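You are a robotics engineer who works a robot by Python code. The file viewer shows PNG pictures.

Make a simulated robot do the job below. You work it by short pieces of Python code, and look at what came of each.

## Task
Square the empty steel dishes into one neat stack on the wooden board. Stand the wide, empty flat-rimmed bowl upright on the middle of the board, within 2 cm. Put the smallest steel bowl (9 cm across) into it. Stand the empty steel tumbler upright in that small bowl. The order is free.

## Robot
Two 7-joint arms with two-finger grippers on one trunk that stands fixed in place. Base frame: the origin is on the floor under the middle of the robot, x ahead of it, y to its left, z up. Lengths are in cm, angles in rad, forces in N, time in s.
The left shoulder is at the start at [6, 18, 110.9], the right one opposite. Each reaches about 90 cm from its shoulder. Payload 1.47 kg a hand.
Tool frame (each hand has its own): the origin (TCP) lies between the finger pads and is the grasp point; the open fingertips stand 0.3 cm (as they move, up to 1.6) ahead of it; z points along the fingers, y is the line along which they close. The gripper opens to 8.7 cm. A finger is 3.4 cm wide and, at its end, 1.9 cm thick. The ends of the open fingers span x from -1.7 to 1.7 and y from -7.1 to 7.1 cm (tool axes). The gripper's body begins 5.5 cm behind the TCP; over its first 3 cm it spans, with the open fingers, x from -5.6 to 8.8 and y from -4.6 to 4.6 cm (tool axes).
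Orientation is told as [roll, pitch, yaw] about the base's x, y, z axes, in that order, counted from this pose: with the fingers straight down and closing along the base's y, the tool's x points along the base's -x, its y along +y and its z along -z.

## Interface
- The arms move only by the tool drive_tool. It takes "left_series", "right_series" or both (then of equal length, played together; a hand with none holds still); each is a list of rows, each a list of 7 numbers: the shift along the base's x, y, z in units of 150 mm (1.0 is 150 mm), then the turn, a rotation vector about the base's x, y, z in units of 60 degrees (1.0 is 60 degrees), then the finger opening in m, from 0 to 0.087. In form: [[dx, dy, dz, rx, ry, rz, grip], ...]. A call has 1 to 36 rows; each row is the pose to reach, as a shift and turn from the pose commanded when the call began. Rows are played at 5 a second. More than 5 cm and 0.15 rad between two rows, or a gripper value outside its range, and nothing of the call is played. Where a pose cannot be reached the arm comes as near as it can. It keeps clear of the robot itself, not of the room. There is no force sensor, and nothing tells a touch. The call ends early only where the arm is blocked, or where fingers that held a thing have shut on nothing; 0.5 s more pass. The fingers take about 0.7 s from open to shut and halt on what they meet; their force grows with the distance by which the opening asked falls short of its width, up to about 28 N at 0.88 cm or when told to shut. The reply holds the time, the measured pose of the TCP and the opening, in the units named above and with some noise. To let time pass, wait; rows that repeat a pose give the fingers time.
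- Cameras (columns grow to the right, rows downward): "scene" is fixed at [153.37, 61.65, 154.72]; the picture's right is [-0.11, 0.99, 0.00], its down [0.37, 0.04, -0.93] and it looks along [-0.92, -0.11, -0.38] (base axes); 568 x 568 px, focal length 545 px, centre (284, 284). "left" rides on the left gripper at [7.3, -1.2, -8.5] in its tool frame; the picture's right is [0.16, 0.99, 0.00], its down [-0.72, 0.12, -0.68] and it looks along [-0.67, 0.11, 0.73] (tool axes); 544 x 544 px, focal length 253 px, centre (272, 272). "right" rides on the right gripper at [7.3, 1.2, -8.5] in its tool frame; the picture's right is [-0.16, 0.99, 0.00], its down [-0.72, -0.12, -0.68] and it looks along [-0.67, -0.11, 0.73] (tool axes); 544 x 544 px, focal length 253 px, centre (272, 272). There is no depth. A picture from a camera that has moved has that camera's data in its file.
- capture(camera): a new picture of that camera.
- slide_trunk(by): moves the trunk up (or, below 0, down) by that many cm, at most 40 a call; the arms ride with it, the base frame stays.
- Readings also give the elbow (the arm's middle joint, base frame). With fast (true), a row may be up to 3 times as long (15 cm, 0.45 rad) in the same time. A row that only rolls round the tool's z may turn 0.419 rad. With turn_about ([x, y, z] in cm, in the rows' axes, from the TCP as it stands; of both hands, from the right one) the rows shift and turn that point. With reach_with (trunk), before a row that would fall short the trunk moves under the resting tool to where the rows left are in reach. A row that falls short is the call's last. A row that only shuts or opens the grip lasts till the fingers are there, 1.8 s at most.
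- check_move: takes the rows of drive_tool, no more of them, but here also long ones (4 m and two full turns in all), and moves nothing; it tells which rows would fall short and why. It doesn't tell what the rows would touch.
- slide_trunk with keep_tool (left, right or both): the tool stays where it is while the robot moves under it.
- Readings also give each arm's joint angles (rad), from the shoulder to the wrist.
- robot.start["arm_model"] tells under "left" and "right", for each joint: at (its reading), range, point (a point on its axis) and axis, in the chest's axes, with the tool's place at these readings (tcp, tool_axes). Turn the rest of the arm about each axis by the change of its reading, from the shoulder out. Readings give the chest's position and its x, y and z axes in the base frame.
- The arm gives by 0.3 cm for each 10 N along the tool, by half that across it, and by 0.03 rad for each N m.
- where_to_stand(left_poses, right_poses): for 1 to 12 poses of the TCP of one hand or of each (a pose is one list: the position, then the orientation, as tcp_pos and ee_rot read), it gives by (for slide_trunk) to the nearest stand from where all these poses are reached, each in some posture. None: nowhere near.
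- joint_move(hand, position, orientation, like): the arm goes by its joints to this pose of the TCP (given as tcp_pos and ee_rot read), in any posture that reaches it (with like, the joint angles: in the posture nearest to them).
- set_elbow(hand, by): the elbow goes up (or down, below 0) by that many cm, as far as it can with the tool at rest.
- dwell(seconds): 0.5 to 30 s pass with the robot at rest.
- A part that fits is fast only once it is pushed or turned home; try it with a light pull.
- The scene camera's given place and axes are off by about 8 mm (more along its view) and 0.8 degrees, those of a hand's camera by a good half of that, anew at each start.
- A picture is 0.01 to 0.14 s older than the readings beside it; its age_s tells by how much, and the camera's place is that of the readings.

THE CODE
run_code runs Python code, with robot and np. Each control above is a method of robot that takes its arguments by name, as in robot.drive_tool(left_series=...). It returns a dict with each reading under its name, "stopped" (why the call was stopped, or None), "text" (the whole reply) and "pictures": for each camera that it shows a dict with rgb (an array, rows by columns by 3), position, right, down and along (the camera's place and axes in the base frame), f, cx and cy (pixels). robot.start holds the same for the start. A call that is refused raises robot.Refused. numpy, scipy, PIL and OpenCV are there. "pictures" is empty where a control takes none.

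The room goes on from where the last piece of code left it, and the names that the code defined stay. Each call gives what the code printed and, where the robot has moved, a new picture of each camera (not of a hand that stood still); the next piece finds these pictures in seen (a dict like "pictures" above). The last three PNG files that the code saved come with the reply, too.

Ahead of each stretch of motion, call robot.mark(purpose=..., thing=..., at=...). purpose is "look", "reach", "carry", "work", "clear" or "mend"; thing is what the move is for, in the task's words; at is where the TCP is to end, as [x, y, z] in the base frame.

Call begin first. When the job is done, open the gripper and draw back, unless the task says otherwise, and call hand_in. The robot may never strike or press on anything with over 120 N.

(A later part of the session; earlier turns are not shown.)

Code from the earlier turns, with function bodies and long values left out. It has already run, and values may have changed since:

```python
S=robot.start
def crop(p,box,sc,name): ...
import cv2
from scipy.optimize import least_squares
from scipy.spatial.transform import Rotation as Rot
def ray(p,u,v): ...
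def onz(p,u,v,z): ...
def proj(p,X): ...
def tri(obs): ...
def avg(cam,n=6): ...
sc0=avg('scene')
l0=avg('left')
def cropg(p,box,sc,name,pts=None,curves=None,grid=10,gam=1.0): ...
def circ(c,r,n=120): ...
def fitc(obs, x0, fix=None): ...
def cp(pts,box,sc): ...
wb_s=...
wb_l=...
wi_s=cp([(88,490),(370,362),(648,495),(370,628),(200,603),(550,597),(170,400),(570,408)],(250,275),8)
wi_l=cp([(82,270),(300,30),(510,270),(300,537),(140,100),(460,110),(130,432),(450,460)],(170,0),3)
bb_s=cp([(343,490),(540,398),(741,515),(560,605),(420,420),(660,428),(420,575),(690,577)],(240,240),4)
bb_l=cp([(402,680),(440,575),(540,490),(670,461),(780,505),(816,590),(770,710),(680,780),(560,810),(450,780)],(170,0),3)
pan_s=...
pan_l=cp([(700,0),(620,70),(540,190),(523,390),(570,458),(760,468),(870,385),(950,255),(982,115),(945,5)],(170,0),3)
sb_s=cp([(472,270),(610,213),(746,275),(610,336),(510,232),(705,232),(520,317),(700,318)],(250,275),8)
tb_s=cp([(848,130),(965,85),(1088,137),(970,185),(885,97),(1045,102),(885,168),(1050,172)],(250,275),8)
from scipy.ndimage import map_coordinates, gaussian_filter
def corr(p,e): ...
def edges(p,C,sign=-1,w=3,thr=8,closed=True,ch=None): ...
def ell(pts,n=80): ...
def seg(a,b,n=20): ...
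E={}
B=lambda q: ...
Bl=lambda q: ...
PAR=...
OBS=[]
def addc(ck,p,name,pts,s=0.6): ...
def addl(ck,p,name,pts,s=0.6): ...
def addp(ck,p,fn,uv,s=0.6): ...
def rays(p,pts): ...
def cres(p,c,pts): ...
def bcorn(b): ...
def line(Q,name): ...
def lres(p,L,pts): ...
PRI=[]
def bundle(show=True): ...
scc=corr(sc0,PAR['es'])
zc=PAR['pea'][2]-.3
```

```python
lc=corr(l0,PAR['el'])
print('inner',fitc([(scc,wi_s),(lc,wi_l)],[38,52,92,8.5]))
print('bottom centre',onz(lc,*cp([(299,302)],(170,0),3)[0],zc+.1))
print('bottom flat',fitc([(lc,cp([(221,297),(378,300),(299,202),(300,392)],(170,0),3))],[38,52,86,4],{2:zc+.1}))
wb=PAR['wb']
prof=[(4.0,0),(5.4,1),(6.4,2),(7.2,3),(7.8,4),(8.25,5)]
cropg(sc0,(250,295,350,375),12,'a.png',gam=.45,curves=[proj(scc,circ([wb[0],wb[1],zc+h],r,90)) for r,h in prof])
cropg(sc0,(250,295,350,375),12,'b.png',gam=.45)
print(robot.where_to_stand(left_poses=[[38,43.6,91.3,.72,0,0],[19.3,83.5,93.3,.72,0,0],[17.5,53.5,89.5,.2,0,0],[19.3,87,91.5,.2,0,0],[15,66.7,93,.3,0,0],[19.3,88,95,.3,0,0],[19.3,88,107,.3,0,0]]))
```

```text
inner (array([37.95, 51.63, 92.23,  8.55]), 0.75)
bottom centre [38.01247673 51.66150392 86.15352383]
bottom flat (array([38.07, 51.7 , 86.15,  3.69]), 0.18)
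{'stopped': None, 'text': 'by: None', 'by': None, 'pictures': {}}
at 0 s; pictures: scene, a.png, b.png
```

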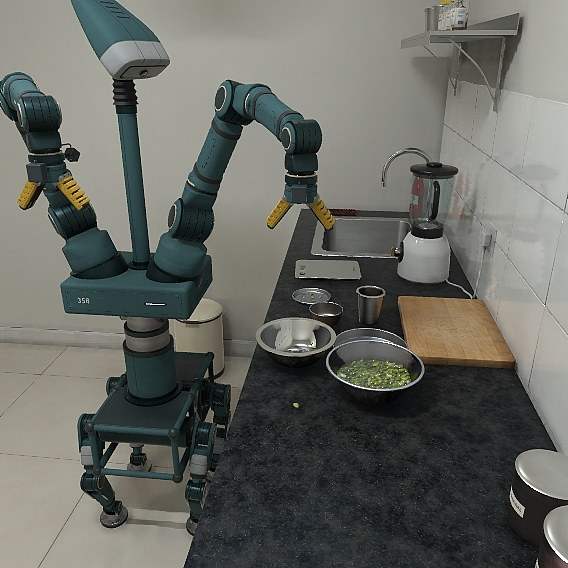

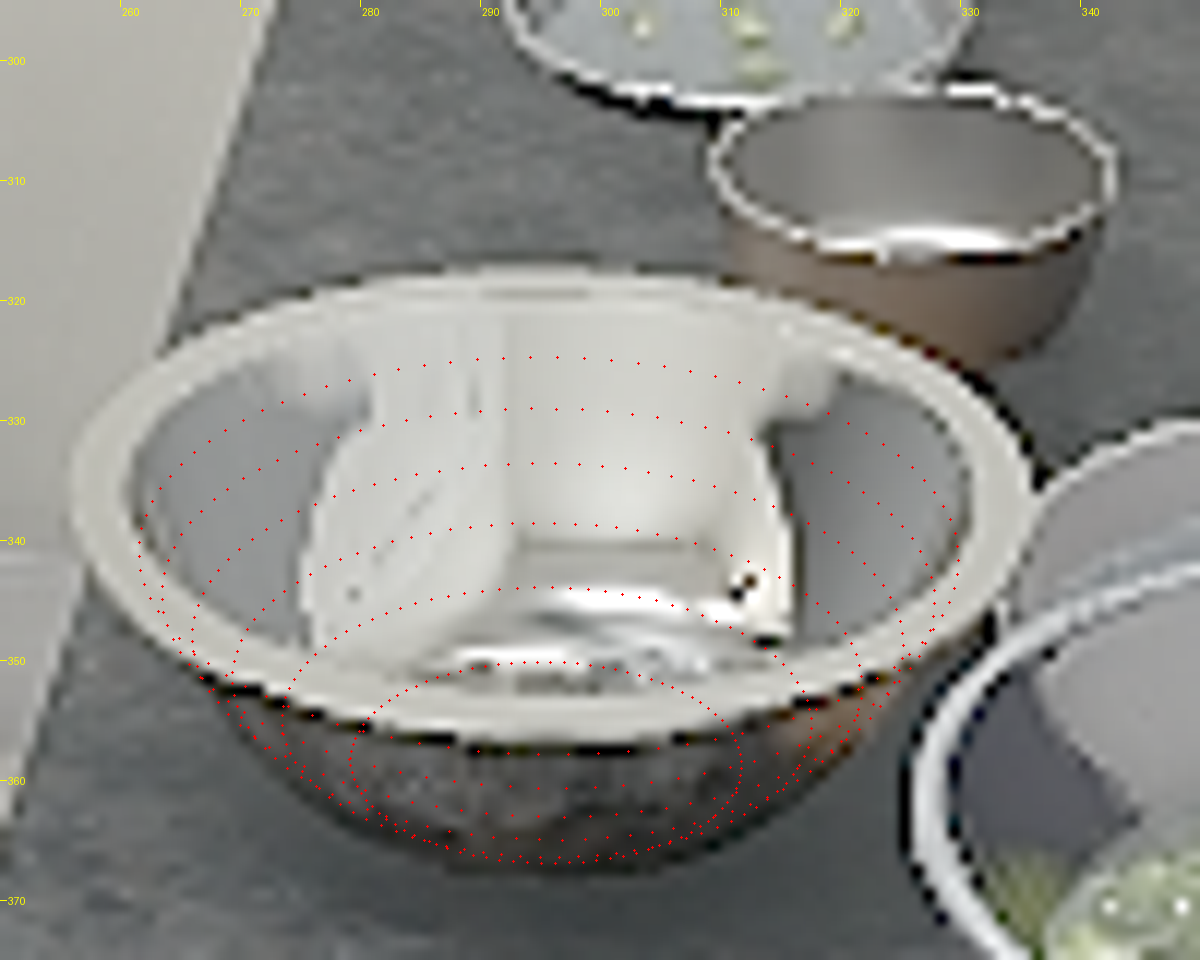

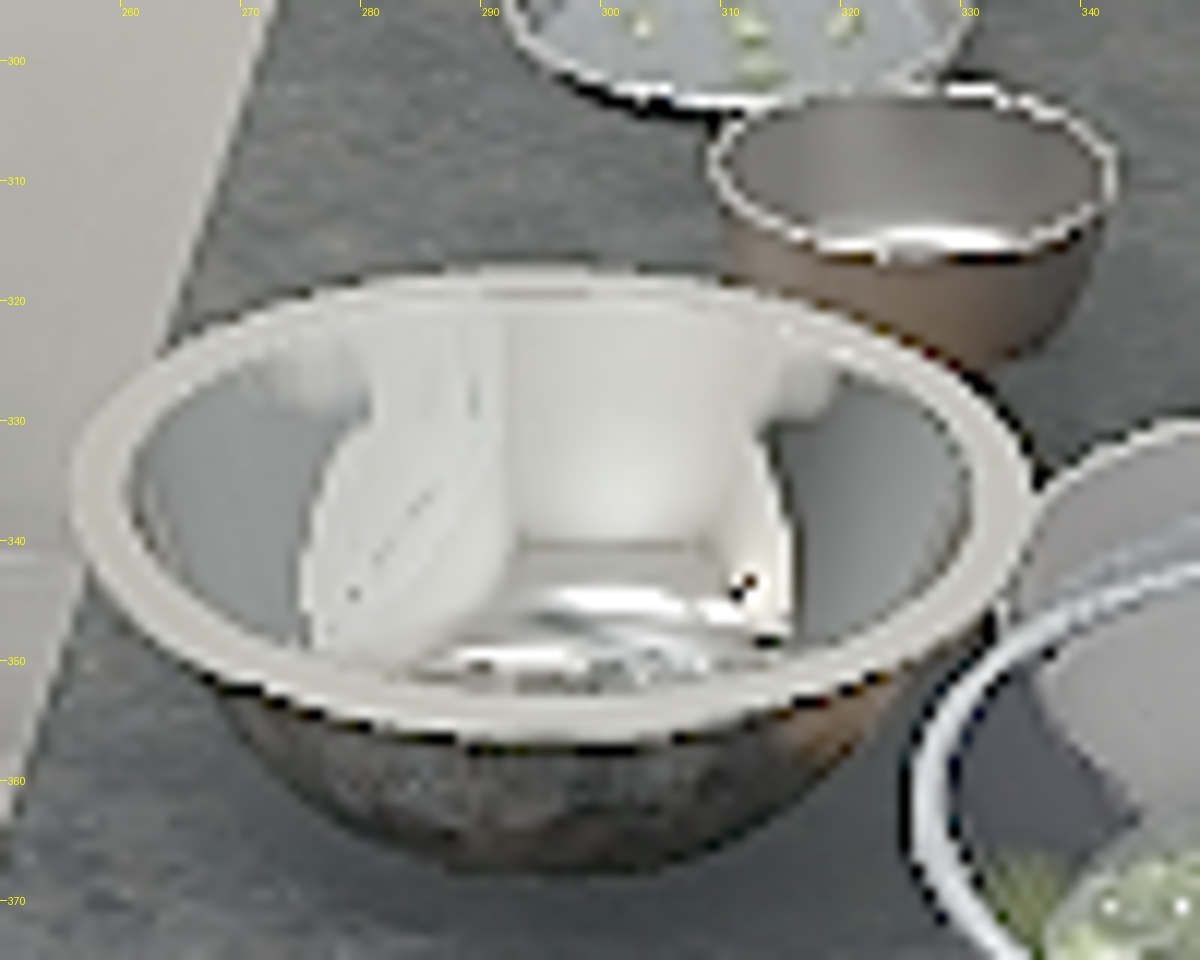

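```python
for q in [[38,43.6,91.3,.72,0,0],[19.3,83.5,93.3,.72,0,0],[17.5,53.5,89.5,.2,0,0],[19.3,87,91.5,.2,0,0],[15,66.7,93,.3,0,0],[19.3,88,95,.3,0,0],[19.3,88,107,.3,0,0]]:
    print(q,robot.where_to_stand(left_poses=[q])['by'])
AM=S['arm_model']['left']
R0=np.diag([-1.,1,-1])
def Rof(rpy): return Rot.from_euler('xyz',rpy).as_matrix()@R0
CH=np.array(S['chest position'])
def fk(q,ch=None,allp=False):
    ch=CH if ch is None else ch
    R=np.eye(3);t=np.zeros(3);ps=[]
    for i in range(7):
        a=np.array(AM['axis'][i]);a/=np.linalg.norm(a);p=np.array(AM['point'][i])
        ps.append(R@p+t+ch)
        Ri=Rot.from_rotvec(a*(q[i]-AM['at'][i])).as_matrix()
        t=t+R@(p-Ri@p);R=R@Ri
    out=(R@np.array(AM['tcp'])+t+ch,R@np.array(AM['tool_axes']).T)
    return out+(np.array(ps),) if allp else out
LO,HI=np.array(AM['range']).T
def ik(p,R,q0=None,ch=None):
    q0=np.array(AM['at'] if q0 is None else q0)
    def r(q):
        a,b=fk(q,ch);return np.r_[a-p,30*Rot.from_matrix(b@R.T).as_rotvec(),.05*(q-q0)]
    s=least_squares(r,np.clip(q0,LO+1e-3,HI-1e-3),bounds=(LO,HI))
    return s.x,np.linalg.norm(s.fun[:6])
for q in [[38,43.6,91.3,.72,0,0],[19.3,83.5,93.3,.72,0,0],[17.5,53.5,89.5,.2,0,0],[19.3,87,91.5,.2,0,0],[15,66.7,93,.3,0,0],[19.3,88,95,.3,0,0],[19.3,88,107,.3,0,0]]:
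    j,e=ik(np.array(q[:3]),Rof(q[3:]));ps=fk(j,allp=True)[2]
    print(q,np.round(j,2),round(e,2),'elbow',np.round(ps[3],1),'d',round(np.linalg.norm(ps[5]-ps[1]),1))
for e in (0.04,.2,.3,.4,.5,.6,.8):
    j=np.array(AM['at']);j[3]=e;ps=fk(j,allp=True)[2];print(e,round(np.linalg.norm(ps[5]-ps[1]),1))
```

```text
[38, 43.6, 91.3, 0.72, 0, 0] 0.0
[19.3, 83.5, 93.3, 0.72, 0, 0] 0.0
[17.5, 53.5, 89.5, 0.2, 0, 0] 0.0
[19.3, 87, 91.5, 0.2, 0, 0] 0.0
[15, 66.7, 93, 0.3, 0, 0] 0.0
[19.3, 88, 95, 0.3, 0, 0] 0.0
[19.3, 88, 107, 0.3, 0, 0] 10.0
[38, 43.6, 91.3, 0.72, 0, 0] [ 0.48  0.5   0.08  2.32 -1.8   1.    1.2 ] 0.0 elbow [ 24.4  37.1 136.1] d 34.9
[19.3, 83.5, 93.3, 0.72, 0, 0] [ 0.93  0.6  -0.56  1.58 -0.47 -0.01 -0.76] 0.0 elbow [ 18.2  46.1 130.8] d 54.6
[17.5, 53.5, 89.5, 0.2, 0, 0] [ 0.64  0.26 -0.63  2.35 -0.54  0.06 -0.68] 0.0 elbow [ 14.6  38.3 140.1] d 33.9
[19.3, 87, 91.5, 0.2, 0, 0] [ 1.35  0.82 -0.01  0.88 -0.13  0.91 -1.31] 0.0 elbow [ 12.2  52.2 122. ] d 66.6
[15, 66.7, 93, 0.3, 0, 0] [ 1.18  0.27 -0.19  2.01 -0.34  0.24 -1.05] 0.0 elbow [ 10.4  41.5 138.6] d 44.0
[19.3, 88, 95, 0.3, 0, 0] [ 1.34  0.74 -0.03  0.94 -0.15  0.83 -1.29] 0.0 elbow [ 12.2  51.3 124.7] d 65.8
[19.3, 88, 107, 0.3, 0, 0] [ 1.3   0.63 -0.08  0.81 -0.1   1.07 -1.33] 0.0 elbow [ 12.2  49.4 128.5] d 67.3
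0.04 70.1
0.2 70.4
0.3 70.3
0.4 70.1
0.5 69.7
0.6 69.1
0.8 67.4
at 0 s; pictures: scene
```

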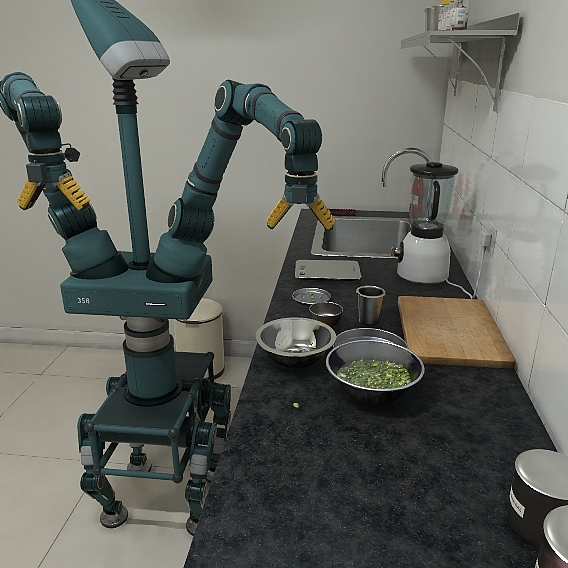

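```python
from scipy.interpolate import PchipInterpolator
from scipy.spatial.transform import Slerp
from scipy.ndimage import gaussian_filter1d
rs=[robot.capture(camera='left') for i in range(3)]
print(rs[0]['text'])
CMD={'p':np.array([38.8,52.36,119.92]),'R':Rof([0,0,0]),'g':8.7}
def plan(wps,v=3.6,w=0.12,sm=2.0,acc=0.9,cmd=None):
    """wps: (pos,R,grip cm); rounded corners, eased ends"""
    cmd=cmd or CMD
    Pn=np.array([cmd['p']]+[a[0] for a in wps],float);Rs=Rot.from_matrix([cmd['R']]+[a[1] for a in wps]);G=np.array([cmd['g']]+[a[2] for a in wps])
    rv=(Rs*Rs[0].inv()).as_rotvec()
    d=np.maximum(np.maximum(np.linalg.norm(np.diff(Pn,axis=0),axis=1),(Rs[1:]*Rs[:-1].inv()).magnitude()*v/w),1e-3)
    s=np.r_[0,np.cumsum(d)];N=600;u=np.linspace(0,s[-1],N)
    X=np.c_[Pn,rv,G];Y=np.stack([np.interp(u,s,X[:,k]) for k in range(7)],1)
    if sm>0 and len(wps)>1:
        Z=np.r_[2*Y[0]-Y[:0:-1],Y,2*Y[-1]-Y[-2::-1]]
        Y=gaussian_filter1d(Z,sm/(u[1]),axis=0)[N-1:2*N-1];Y[0]=X[0];Y[-1]=X[-1]
    um=(u[1:]+u[:-1])/2
    sp=np.minimum(v,np.sqrt(2*acc*np.minimum(um,s[-1]-um)))
    t=np.r_[0,np.cumsum(np.diff(u)/sp)];n=max(2,int(np.ceil(t[-1])))
    tt=np.linspace(0,t[-1],n+1)[1:]
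    W=np.stack([np.interp(tt,t,Y[:,k]) for k in range(7)],1)
    return np.c_[(W[:,:3]-cmd['p'])/15,W[:,3:6]/(np.pi/3),np.clip(W[:,6]/100,0,.087)]
def rowpose(r,cmd=None):
    cmd=cmd or CMD
    return cmd['p']+15*r[:3],Rot.from_rotvec(r[3:6]*np.pi/3).as_matrix()@cmd['R']
def play(rows):
    global LAST
    r=robot.drive_tool(left_series=np.asarray(rows).tolist());LAST=r
    p,R=rowpose(np.asarray(rows)[-1]);CMD.update(p=p,R=R,g=rows[-1][6]*100)
    print(r['text']);print('cmd',np.round(p,2),np.round(Rot.from_matrix(R@R0).as_euler('xyz'),3),'stopped',r['stopped'])
    return r
def grip(g): return play(np.array([[0,0,0,0,0,0,g/100]]))
def rimpose(c,r,dz,lean,yaw):
    R=Rof([lean,0,yaw]);u=np.array([-np.sin(yaw),np.cos(yaw),0])
    return np.array(c[:3])-u*r+[0,0,dz],R
def simj(rows,q,cmd=None,step=2):
    for i,r in enumerate(rows):
        p,R=rowpose(r,cmd);q,e=ik(p,R,q)
        if i%step==0 or i==len(rows)-1: print(i,np.round(p,1),np.round(q,2),round(e,2))
    return q
yaw1=-0.72
g1,R1=rimpose(wb,7.75,-1.49,.72,yaw1)
pre1=g1-7*R1[:,2]
rows=plan([(g1-13*R1[:,2]+[0,0,2],Rof([.6,0,yaw1*.85]),4.0),(pre1,R1,4.0)])
print(len(rows),robot.check_move(left_series=rows.tolist())['text'])
q=simj(rows,AM['at'])
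```

```text
taken
13 left hand would fall short: row 8, 9, 10, 11, 12, 13 (row 8: joint 4 at its end (1 is at the shoulder); short by 1.1 cm and 0.035 rad; no clear posture reaches the last pose from here; it does with the tool turned by [-0.401, 0.349, 0.0] rad about the base axes; with reach_with the robot looks for a place from which the rows are in reach)
0 [ 38.6  52.1 119.5] [ 0.49  0.05 -0.12  1.58 -0.3   1.3  -0.57] 0.0
2 [ 36.8  50.1 117. ] [ 0.47 -0.04 -0.1   1.79 -0.39  1.13 -0.56] 0.0
4 [ 33.8  46.7 112.4] [ 0.47 -0.17 -0.07  2.13 -0.61  0.84 -0.49] 0.0
6 [ 30.5  43.  107.5] [ 0.54 -0.25  0.01  2.46 -1.01  0.56 -0.23] 0.0
8 [ 27.9  40.  102.5] [ 1.81 -0.43  1.04  2.57 -0.32  0.06 -1.  ] 4.49
10 [29.2 41.5 97.9] [ 2.25 -0.01  1.57  2.57  0.89 -0.41 -2.43] 5.47
12 [29.9 42.3 96.1] [ 1.93  0.41  1.34  2.57  0.9  -0.8  -2.66] 5.12
at 0 s; pictures: scene
```

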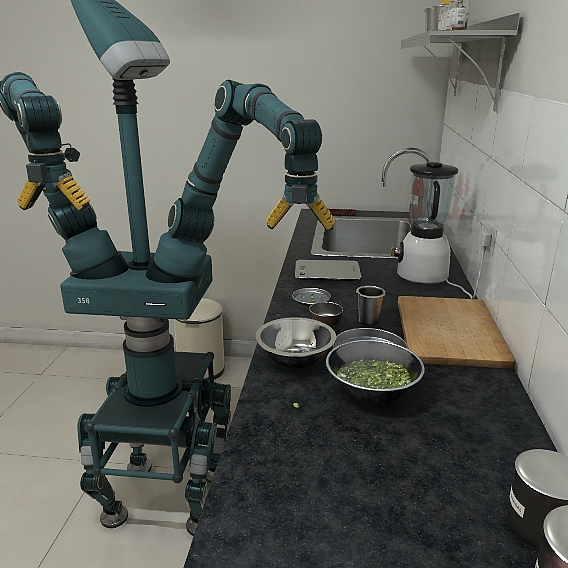

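```python
bd=PAR['board']
for yaw1,yaw2 in [(0,0.4),(0.2,0.5)]:
    g1,R1=rimpose(wb,7.75,-1.49,.72,yaw1)
    pre1=g1-7*R1[:,2]
    rows=plan([(g1-12*R1[:,2]+[0,0,2],Rof([.62,0,yaw1*.85]),4.0),(pre1,R1,4.0),(g1,R1,4)])
    print(len(rows),robot.check_move(left_series=rows.tolist())['text'])
    q=simj(rows,AM['at'],step=3)
    c={'p':g1,'R':R1,'g':0}
    p1,Rp1=rimpose([bd[0],bd[1],wb[2]+2],7.75,-1.49,.72,yaw2)
    wps=[(g1+[0,0,12],R1,0),(p1+[0,0,10],Rp1,0),(p1,Rp1,0)]
    rows2=plan(wps,cmd=c)
    q=simj(rows2,q,c,3)
    al=plan([(g1-12*R1[:,2]+[0,0,2],Rof([.62,0,yaw1*.85]),4.0),(pre1,R1,4.0),(g1,R1,4)]+wps,v=4.5,w=.15,sm=0)
    print(len(al),robot.check_move(left_series=al.tolist())['text'])
```

```text
15 every row is in reach
0 [ 38.8  52.  119.5] [ 0.49  0.06 -0.12  1.58 -0.3   1.31 -0.55] 0.0
3 [ 38.6  47.7 114.8] [ 0.42 -0.01 -0.06  1.87 -0.53  1.08 -0.27] 0.0
6 [ 38.3  40.7 107.1] [ 0.31  0.04  0.04  2.22 -1.02  0.94  0.39] 0.0
9 [38.1 37.6 99.1] [ 0.23  0.29  0.04  2.38 -1.46  1.01  1.01] 0.0
12 [38.1 42.6 92.3] [ 0.33  0.47 -0.05  2.33 -1.75  0.95  1.2 ] 0.0
14 [38.1 43.8 90.9] [ 0.36  0.51 -0.07  2.31 -1.8   0.94  1.22] 0.0
0 [38.1 43.8 91.5] [ 0.36  0.49 -0.07  2.32 -1.78  0.94  1.2 ] 0.0
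3 [38.1 43.9 98.5] [ 0.32  0.29 -0.03  2.33 -1.59  0.96  0.97] 0.0
6 [ 35.7  49.8 102.9] [ 0.4   0.16 -0.09  2.26 -1.51  0.91  0.74] 0.0
9 [ 31.8  59.8 102.9] [ 0.55  0.17 -0.21  2.12 -1.51  0.76  0.59] 0.0
12 [ 27.9  69.8 102.9] [ 0.71  0.26 -0.28  1.88 -1.37  0.63  0.37] 0.0
15 [ 24.   79.8 102.9] [ 0.92  0.4  -0.25  1.55 -1.09  0.6   0.05] 0.0
18 [22.3 84.3 97.3] [ 1.02  0.58 -0.25  1.38 -1.04  0.55  0.03] 0.0
21 [22.3 84.3 92.9] [ 1.    0.66 -0.29  1.38 -1.09  0.49  0.13] 0.0
28 every row is in reach
15 every row is in reach
0 [ 38.9  52.  119.5] [ 0.48  0.06 -0.12  1.57 -0.3   1.31 -0.55] 0.0
3 [ 39.5  47.8 114.8] [ 0.41  0.02 -0.06  1.83 -0.53  1.11 -0.22] 0.0
6 [ 40.5  40.9 107.1] [ 0.27  0.12  0.01  2.12 -0.97  1.01  0.46] 0.0
9 [40.8 37.9 99.1] [ 0.16  0.37 -0.02  2.21 -1.28  1.08  1.01] 0.0
12 [39.8 42.8 92.3] [ 0.25  0.53 -0.11  2.2  -1.5   0.98  1.16] 0.0
14 [39.6 44.  90.9] [ 0.28  0.56 -0.13  2.18 -1.54  0.96  1.19] 0.0
0 [39.6 44.  91.4] [ 0.28  0.55 -0.12  2.19 -1.53  0.96  1.17] 0.0
3 [39.6 44.  98. ] [ 0.25  0.38 -0.09  2.2  -1.4   1.03  0.99] 0.0
6 [ 37.5  49.1 102.9] [ 0.31  0.24 -0.13  2.16 -1.35  1.02  0.79] 0.0
9 [ 33.6  58.6 102.9] [ 0.46  0.23 -0.23  2.04 -1.36  0.88  0.63] 0.0
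12 [ 29.7  68.2 102.9] [ 0.63  0.29 -0.3   1.85 -1.28  0.76  0.43] 0.0
15 [ 25.8  77.8 102.9] [ 0.83  0.41 -0.29  1.56 -1.08  0.7   0.16] 0.0
18 [23.  84.6 99.9] [ 0.99  0.58 -0.25  1.3  -0.94  0.69 -0.  ] 0.0
21 [23.  84.7 93.4] [ 0.99  0.69 -0.29  1.3  -1.    0.6   0.12] 0.0
22 [23.  84.7 92.9] [ 0.99  0.7  -0.3   1.3  -1.    0.59  0.13] 0.0
28 every row is in reach
at 0 s; pictures: scene
```

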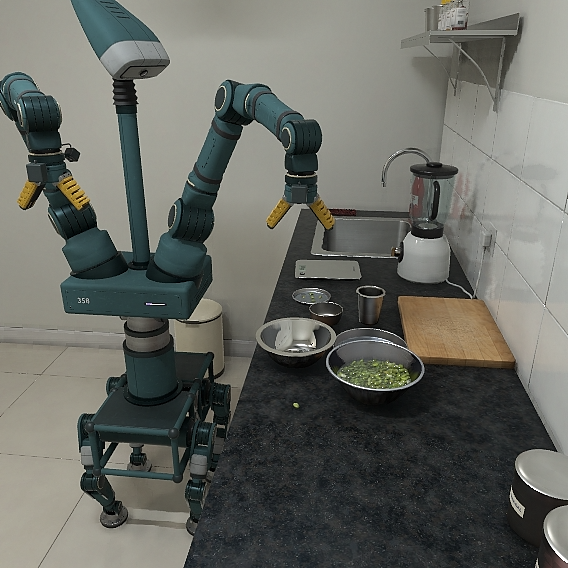

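```python
yaw1=0.1
g1,R1=rimpose(wb,7.75,-1.49,.72,yaw1)
pre1=g1-8*R1[:,2]
robot.mark(purpose='reach',thing='wide flat-rimmed bowl',at=g1.tolist())
rows=plan([(pre1,R1,4.0)])
r=play(rows)
sc1=avg('scene',4); l1=avg('left',4)
lc=corr(l1,PAR['el'])
cropg(l1,(0,0,544,544),2,'a.png',grid=20,curves=[proj(lc,circ(PAR[k][:3],PAR[k][3])) for k in ('wb','bb','pan')],pts=proj(lc,[g1,PAR['pea']]))
cropg(sc1,(180,230,350,380),6,'b.png',pts=proj(scc,[g1,pre1]))
```

```text
time: 2.8
left_tcp_pos: [39.36, 38.53, 96.87]
left_ee_rot: [0.72, 0.003, 0.1]
left_width: 4.11
left_joint angles: [0.169, 0.405, -0.042, 2.297, -1.447, 1.049, 1.103]
left_elbow: [23.35, 32.05, 139.92]
right_tcp_pos: [46.44, 0.16, 124.54]
right_ee_rot: [-0.001, 0.001, 0.0]
right_width: 8.69
right_joint angles: [-0.649, 0.367, -0.052, 1.553, -0.272, 1.431, 0.665]
right_elbow: [19.11, -19.89, 144.92]
left joints allow a turn about the tool's z of: [4.014, -1.92]
trunk travel left (down, up): [-10.8, 12.2]
chest position: [3.0, -0.03, 110.92]
chest axes: [[1.0, 0.0, 0.0], [0.0, 1.0, -0.0001], [0.0, 0.0001, 1.0]]
cmd [39.37 38.63 96.9 ] [0.72 0.   0.1 ] stopped None
at 3 s; pictures: scene, left, a.png, b.png
```

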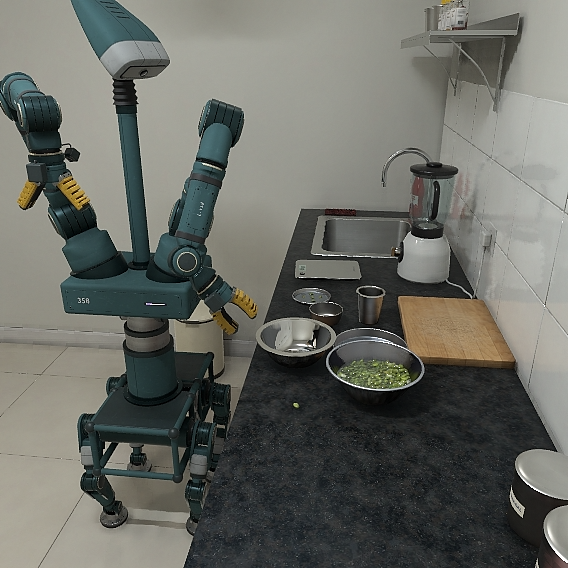

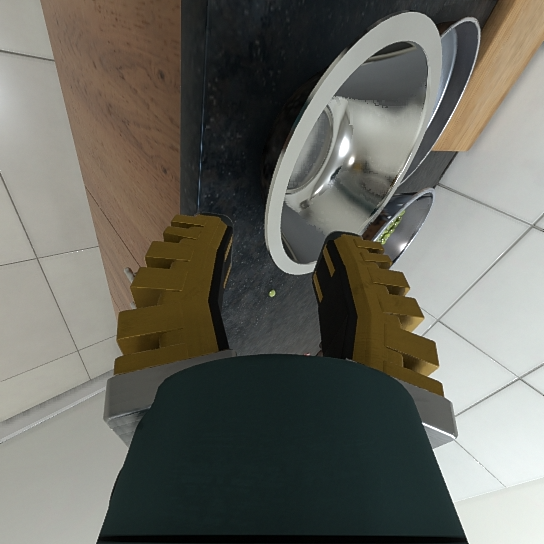

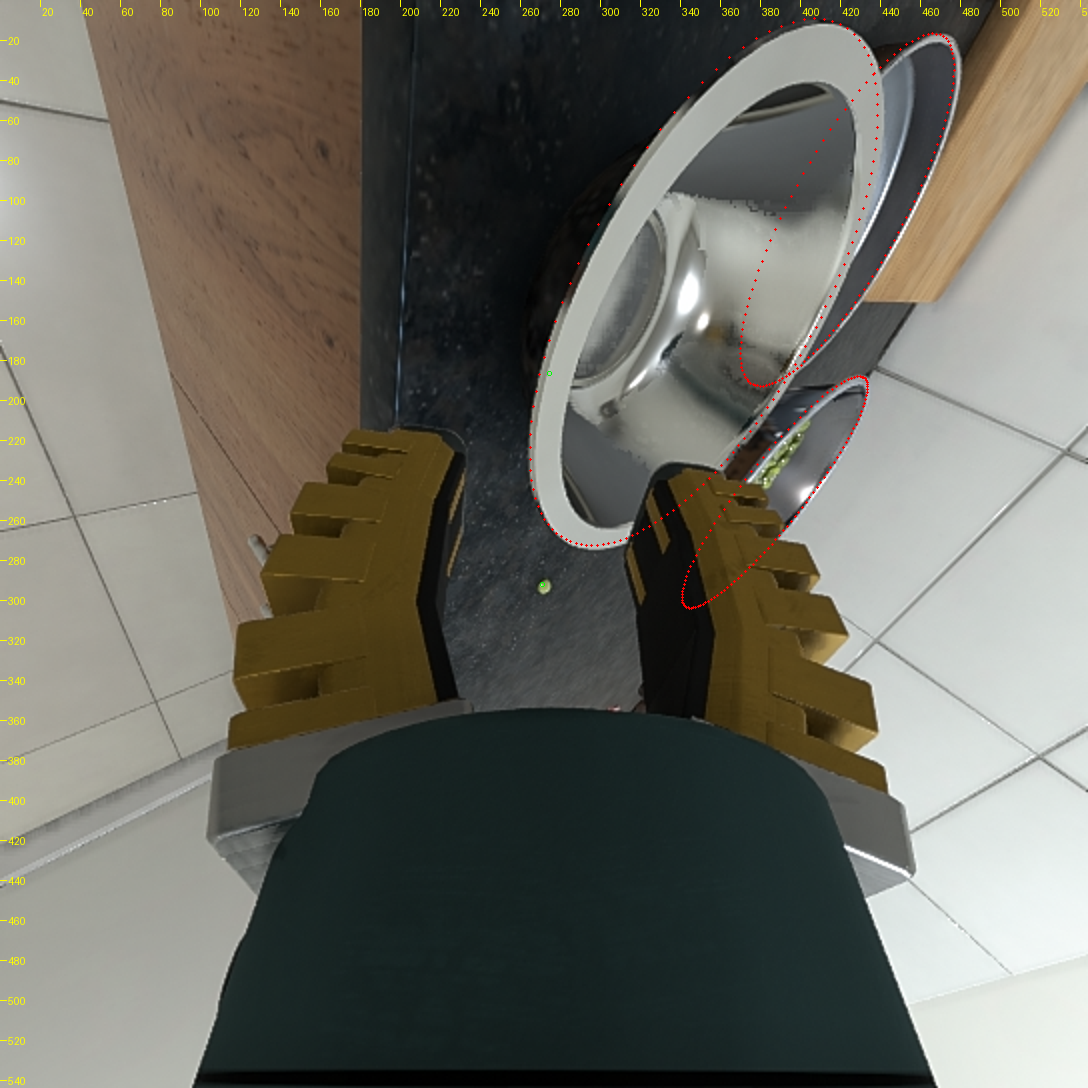

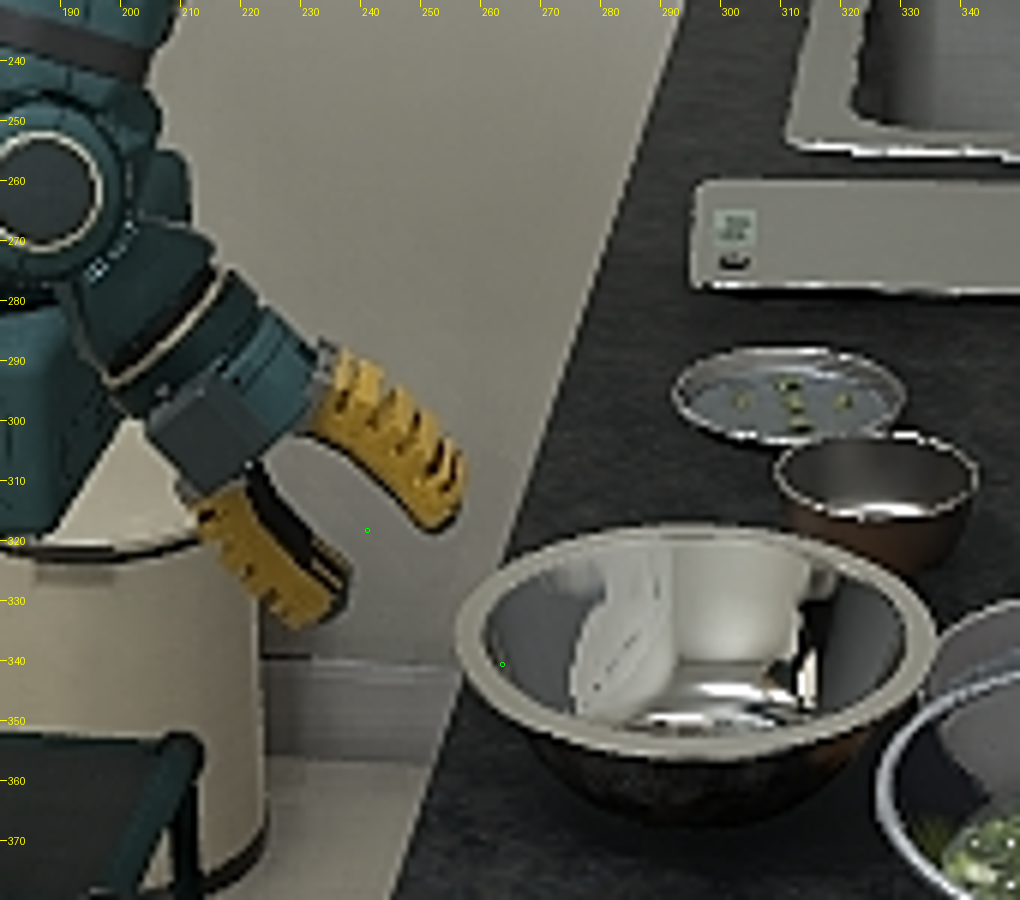

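```python
E['wb_l1']=edges(l1,proj(lc,circ(PAR['wb'][:3],PAR['wb'][3],70))+[1,1.5],-1,4,10)
k=E['wb_l1'];k=k[~((k[:,0]>312)&(k[:,1]>175))];E['wb_l1']=k
addc('el',l1,'wb',k,.8)
addp('el',l1,lambda Q:Q['pea'],(272.3,293.6))
PAR['wbi']=np.array([8.5,0.])
wbi=lambda Q:np.r_[Q['wb'][:2],Q['wb'][2]+Q['wbi'][1],Q['wbi'][0]]
k1=edges(l1,proj(lc,circ(PAR['wb'][:3],8.45,70))+[1,1.5],1,4,8);k1=k1[~((k1[:,0]>312)&(k1[:,1]>120))]
k0=edges(l0,ell(wi_l,60),1,2.5,5)
addc('el',l1,wbi,k1,.8);addc('el',l0,wbi,k0,.8)
k2=edges(l1,seg((437,150),(465,150.6),8),0,2,closed=False,ch=[1,0,-1]);addl('el',l1,'bnear',k2,1)
k3=edges(l1,seg((472,146),(541,46),12),0,3,4,closed=False,ch=[1,0,-1]);addl('el',l1,'bright',k3,1)
k4=edges(l1,proj(lc,circ(PAR['pan'][:3],PAR['pan'][3],60))+[1,0],-1,3,10);k4=k4[(k4[:,0]+.2*k4[:,1]>455)];addc('el',l1,'pan',k4,1)
bundle()
lc=corr(l1,PAR['el']);scc=corr(sc0,PAR['es'])
cropg(l1,(250,0,544,300),3.5,'a.png',grid=20,curves=[k,k1,k2,k3,k4])
cropg(l1,(100,200,460,400),4,'b.png',grid=20,gam=.5)
cropg(sc1,(195,270,275,345),14,'c.png',grid=10,gam=.6)
```

```text
es [ 0.245  0.081  0.005 -0.013 -0.    -0.001] +- [0.373 0.357 0.316 0.003 0.003 0.002]
el [-0.205  0.012 -0.003 -0.01  -0.002 -0.003] +- [0.111 0.221 0.222 0.002 0.003 0.003]
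wb [38.257 51.465 92.565  9.675] +- [0.269 0.094 0.085 0.035]
bb [50.618 69.62  93.563 10.405] +- [0.278 0.085 0.103 0.041]
pan [33.878 69.462 88.659  9.199] +- [0.293 0.068 0.091 0.038]
pea [57.951 53.415 86.628] +- [0.273 0.123 0.122]
board [19.411 91.087 88.248 35.532 24.709  0.005] +- [0.403 0.145 0.125 0.397 0.159 0.008]
ce [40.9  0. ] +- [0.153 0.003]
tip [6.175] +- [0.146]
wbi [ 8.488 -0.002] +- [0.033 0.036]
[('wb', 'es', 0.33), ('wb', 'el', 0.19), ('bb', 'es', 0.33), ('bb', 'el', 0.27), ('pan', 'es', 0.52), ('pan', 'el', 0.47), ('p', 'es', 0.03), ('p', 'el', 0.08), ('bfar', 'es', 0.16), ('bright', 'es', 0.08), ('bnear', 'es', 0.16), ('bleft', 'es', 0.22), ('cedge', 'es', 0.07), ('bnear', 'el', 0.31), ('bleft', 'el', 0.18), ('cedge', 'el', 0.16), ('p', 'es', 0.93), ('p', 'es', 0.27), ('p', 'es', 0.55), ('p', 'es', 0.54), ('wb', 'el', 1.4), ('p', 'el', 0.06), ('c', 'el', 1.31), ('c', 'el', 0.55), ('bnear', 'el', 0.42), ('bright', 'el', 0.08), ('pan', 'el', 0.42)]
at 3 s; pictures: a.png, b.png, c.png
```

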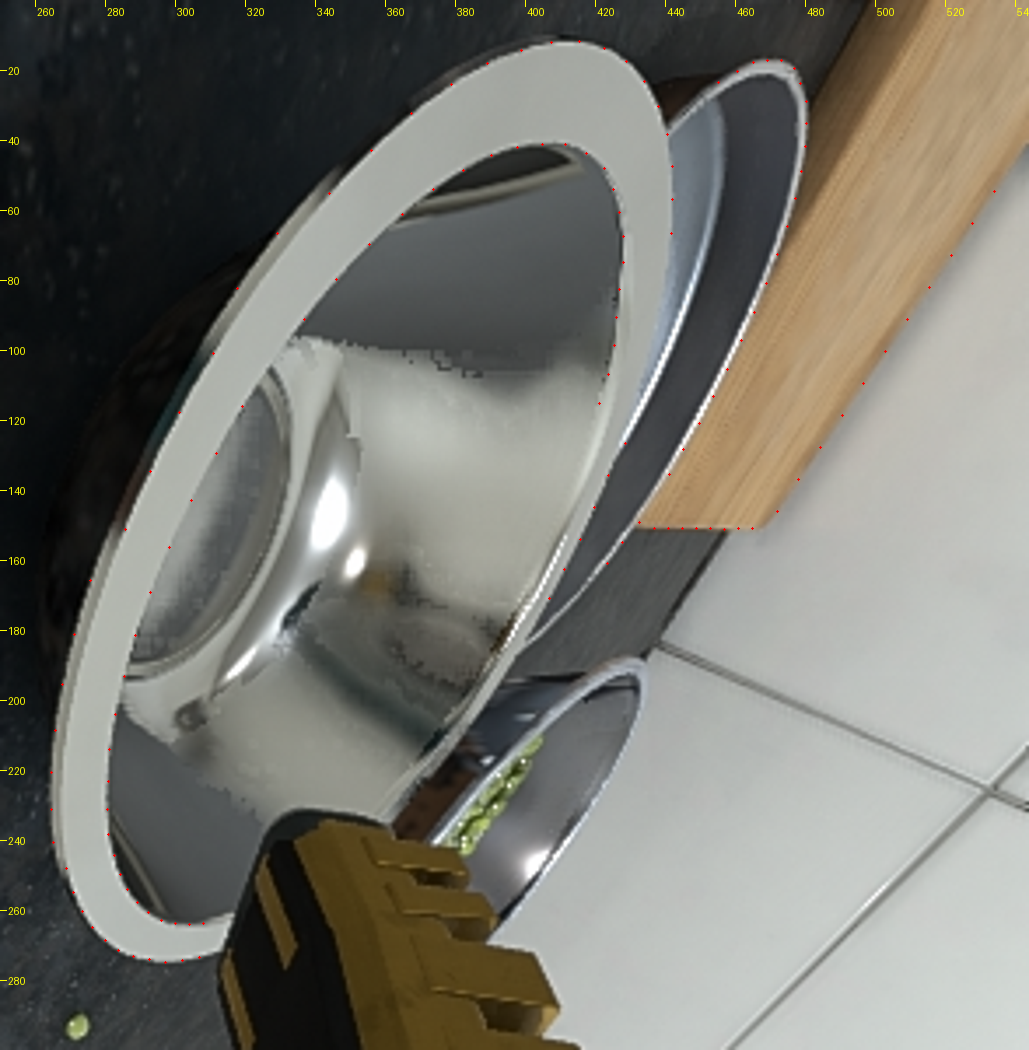

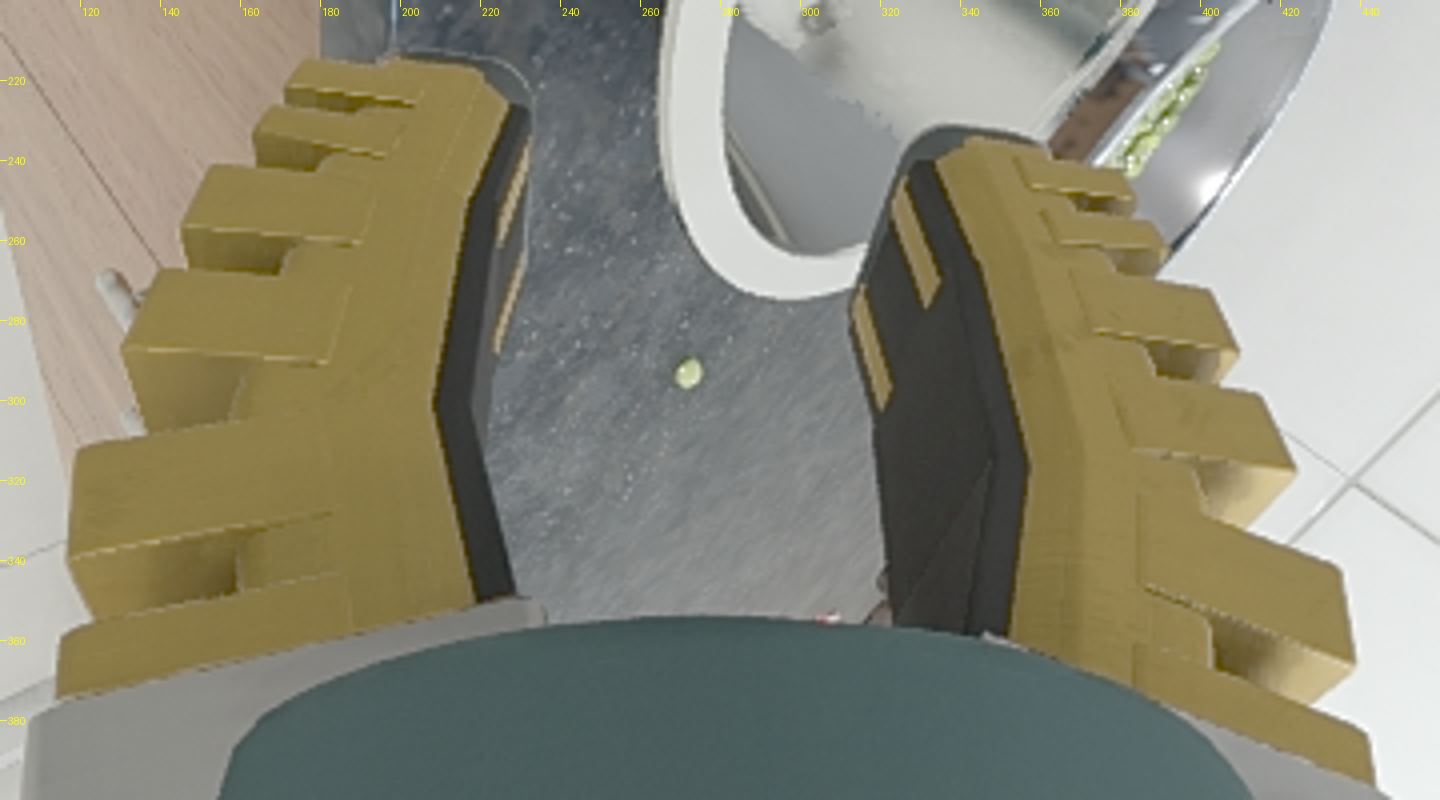

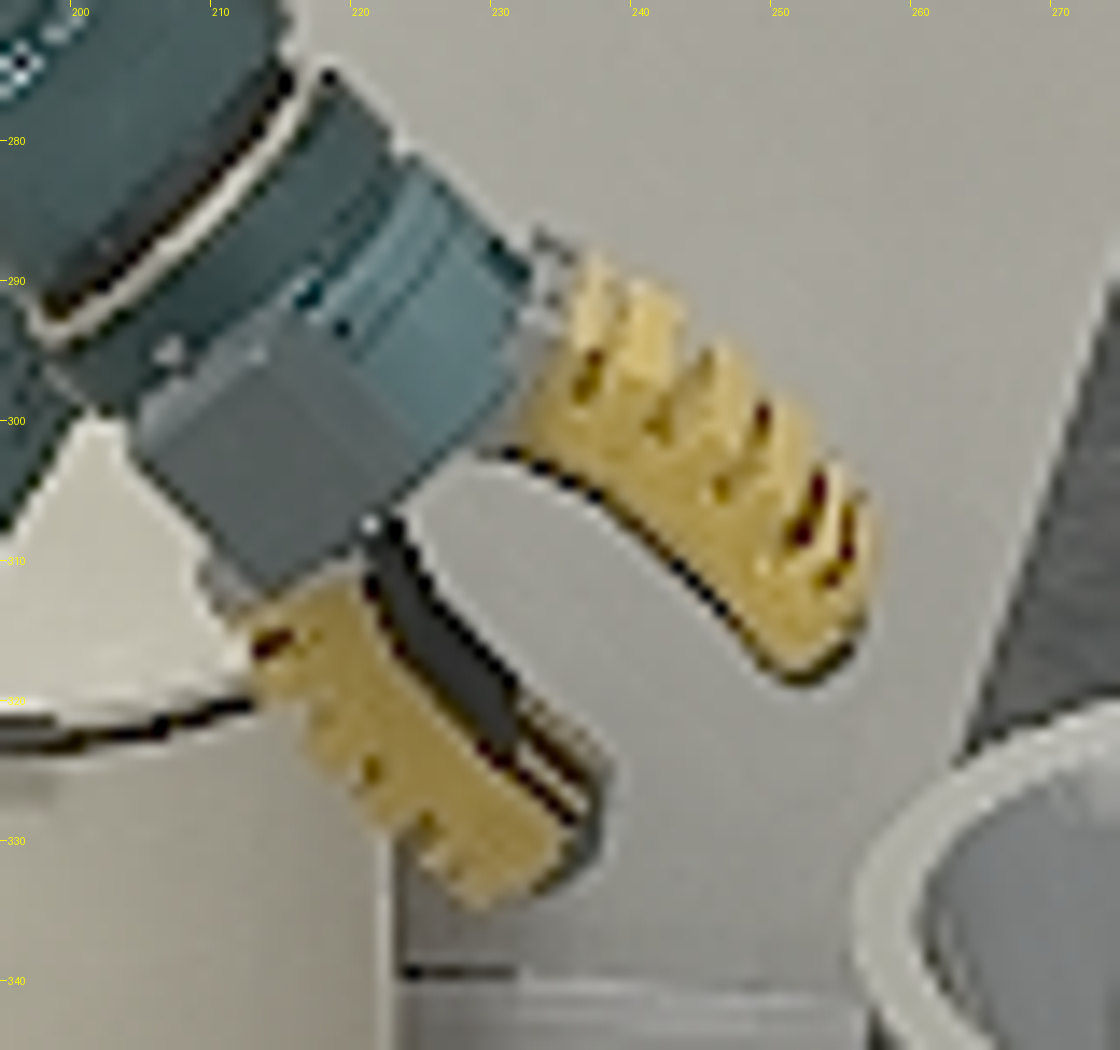

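```python
tc={'position':np.array([7.33,-1.17,-8.5]),'right':np.array([.158,.9874,0]),'down':np.array([-.7242,.1163,-.6797]),'along':np.array([-.6713,.1075,.7335]),'f':252.8,'cx':272.,'cy':272.}
def sym(a,b):
    t=corr(tc,PAR['el'])
    s=least_squares(lambda X:np.r_[proj(t,X*[1,-1,1])[0]-a,proj(t,X)[0]-b],[1.5,2,0])
    return np.round(s.x,2),np.round(np.abs(s.fun).max(),1)
F=lambda q:cp([q],(100,200),4)[0]
for n,a,b in [('root y/b',(473,600),(1008,640)),('knee1 y/b',(437,400),(1029,470)),('knee2 y/b',(470,200),(980,262)),('tip y/b',(511,103),(934,160)),('knee1 pad',(472,403),(990,462)),('stripe back',(500,247),(934,293)),('stripe tip',(527,143),(900,190)),('rib5',(285,92),(1133,195)),('rib5 tip',(303,58),(1122,168)),('rib3',(183,225),(1240,350)),('rib2',(122,348),(1297,467)),('rib1',(68,558),(1356,660))]:
    print(n,sym(F(a),F(b)))
F0=lambda q:cp([q],(40,190),2.5)[0]
for n,a,b in [('root y/b',(420,397),(806,420)),('tip y/b',(236,92),(932,181)),('rib1',(118,370),(1052,452))]:
    print('open',n,sym(F0(a),F0(b)))
```

```text
root y/b (array([ 1.21,  1.81, -5.15]), np.float64(0.6))
knee1 y/b (array([ 1.29,  2.31, -3.66]), np.float64(1.1))
knee2 y/b (array([ 1.24,  2.45, -1.18]), np.float64(0.3))
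tip y/b (array([1.23, 2.29, 0.48]), np.float64(0.1))
knee1 pad (array([ 1.15,  2.07, -3.52]), np.float64(0.6))
stripe back (array([ 0.72,  2.16, -1.17]), np.float64(0.8))
stripe tip (array([0.64, 2.12, 0.64]), np.float64(0.3))
rib5 (array([1.24, 4.5 , 0.21]), np.float64(1.5))
rib5 tip (array([1.41, 4.4 , 0.52]), np.float64(0.4))
rib3 (array([ 1.5 ,  4.57, -2.27]), np.float64(0.2))
rib2 (array([ 1.47,  4.54, -3.56]), np.float64(0.8))
rib1 (array([ 1.46,  4.19, -5.23]), np.float64(1.0))
open root y/b (array([ 1.31,  2.06, -5.15]), np.float64(2.0))
open tip y/b (array([ 1.14,  5.75, -0.29]), np.float64(0.4))
open rib1 (array([ 1.43,  4.85, -5.27]), np.float64(0.8))
at 3 s; pictures: none, as the robot has not moved
```

```python
wb=PAR['wb'].copy();bd=PAR['board'].copy();zc=PAR['pea'][2]-.3
g1,R1=rimpose(wb,8.05,-1.6,.72,yaw1)
robot.mark(purpose='reach',thing='wide flat-rimmed bowl',at=g1.tolist())
rows=plan([(g1,R1,4.0)],v=2.2,acc=.6)
last=rows[-1].copy();last[6]=0
r=play(np.r_[rows,[last]])
sc2=avg('scene',3); l2=avg('left',3)
lc=corr(l2,PAR['el'])
cropg(l2,(0,0,544,544),2,'a.png',grid=20,gam=.7,curves=[proj(lc,circ(wb[:3],wb[3],200))])
cropg(sc2,(200,270,350,380),8,'b.png',gam=.7,curves=[proj(scc,circ(wb[:3],wb[3],60))])
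```

```text
time: 5.6
left_tcp_pos: [39.08, 43.46, 90.93]
left_ee_rot: [0.714, 0.003, 0.101]
left_width: 0.0
left_joint angles: [0.276, 0.538, -0.126, 2.246, -1.641, 0.93, 1.201]
left_elbow: [26.99, 34.21, 136.42]
right_tcp_pos: [46.45, 0.15, 124.54]
right_ee_rot: [-0.001, 0.001, 0.0]
right_width: 8.69
right_joint angles: [-0.649, 0.367, -0.052, 1.553, -0.272, 1.431, 0.665]
right_elbow: [19.11, -19.89, 144.92]
left joints allow a turn about the tool's z of: [4.189, -1.745]
trunk travel left (down, up): [-10.8, 12.2]
chest position: [3.0, -0.04, 110.92]
chest axes: [[1.0, 0.0, 0.0], [0.0, 1.0, 0.0], [0.0, 0.0, 1.0]]
cmd [39.06 43.46 90.96] [0.72 0.   0.1 ] stopped None
at 6 s; pictures: scene, left, a.png, b.png
```

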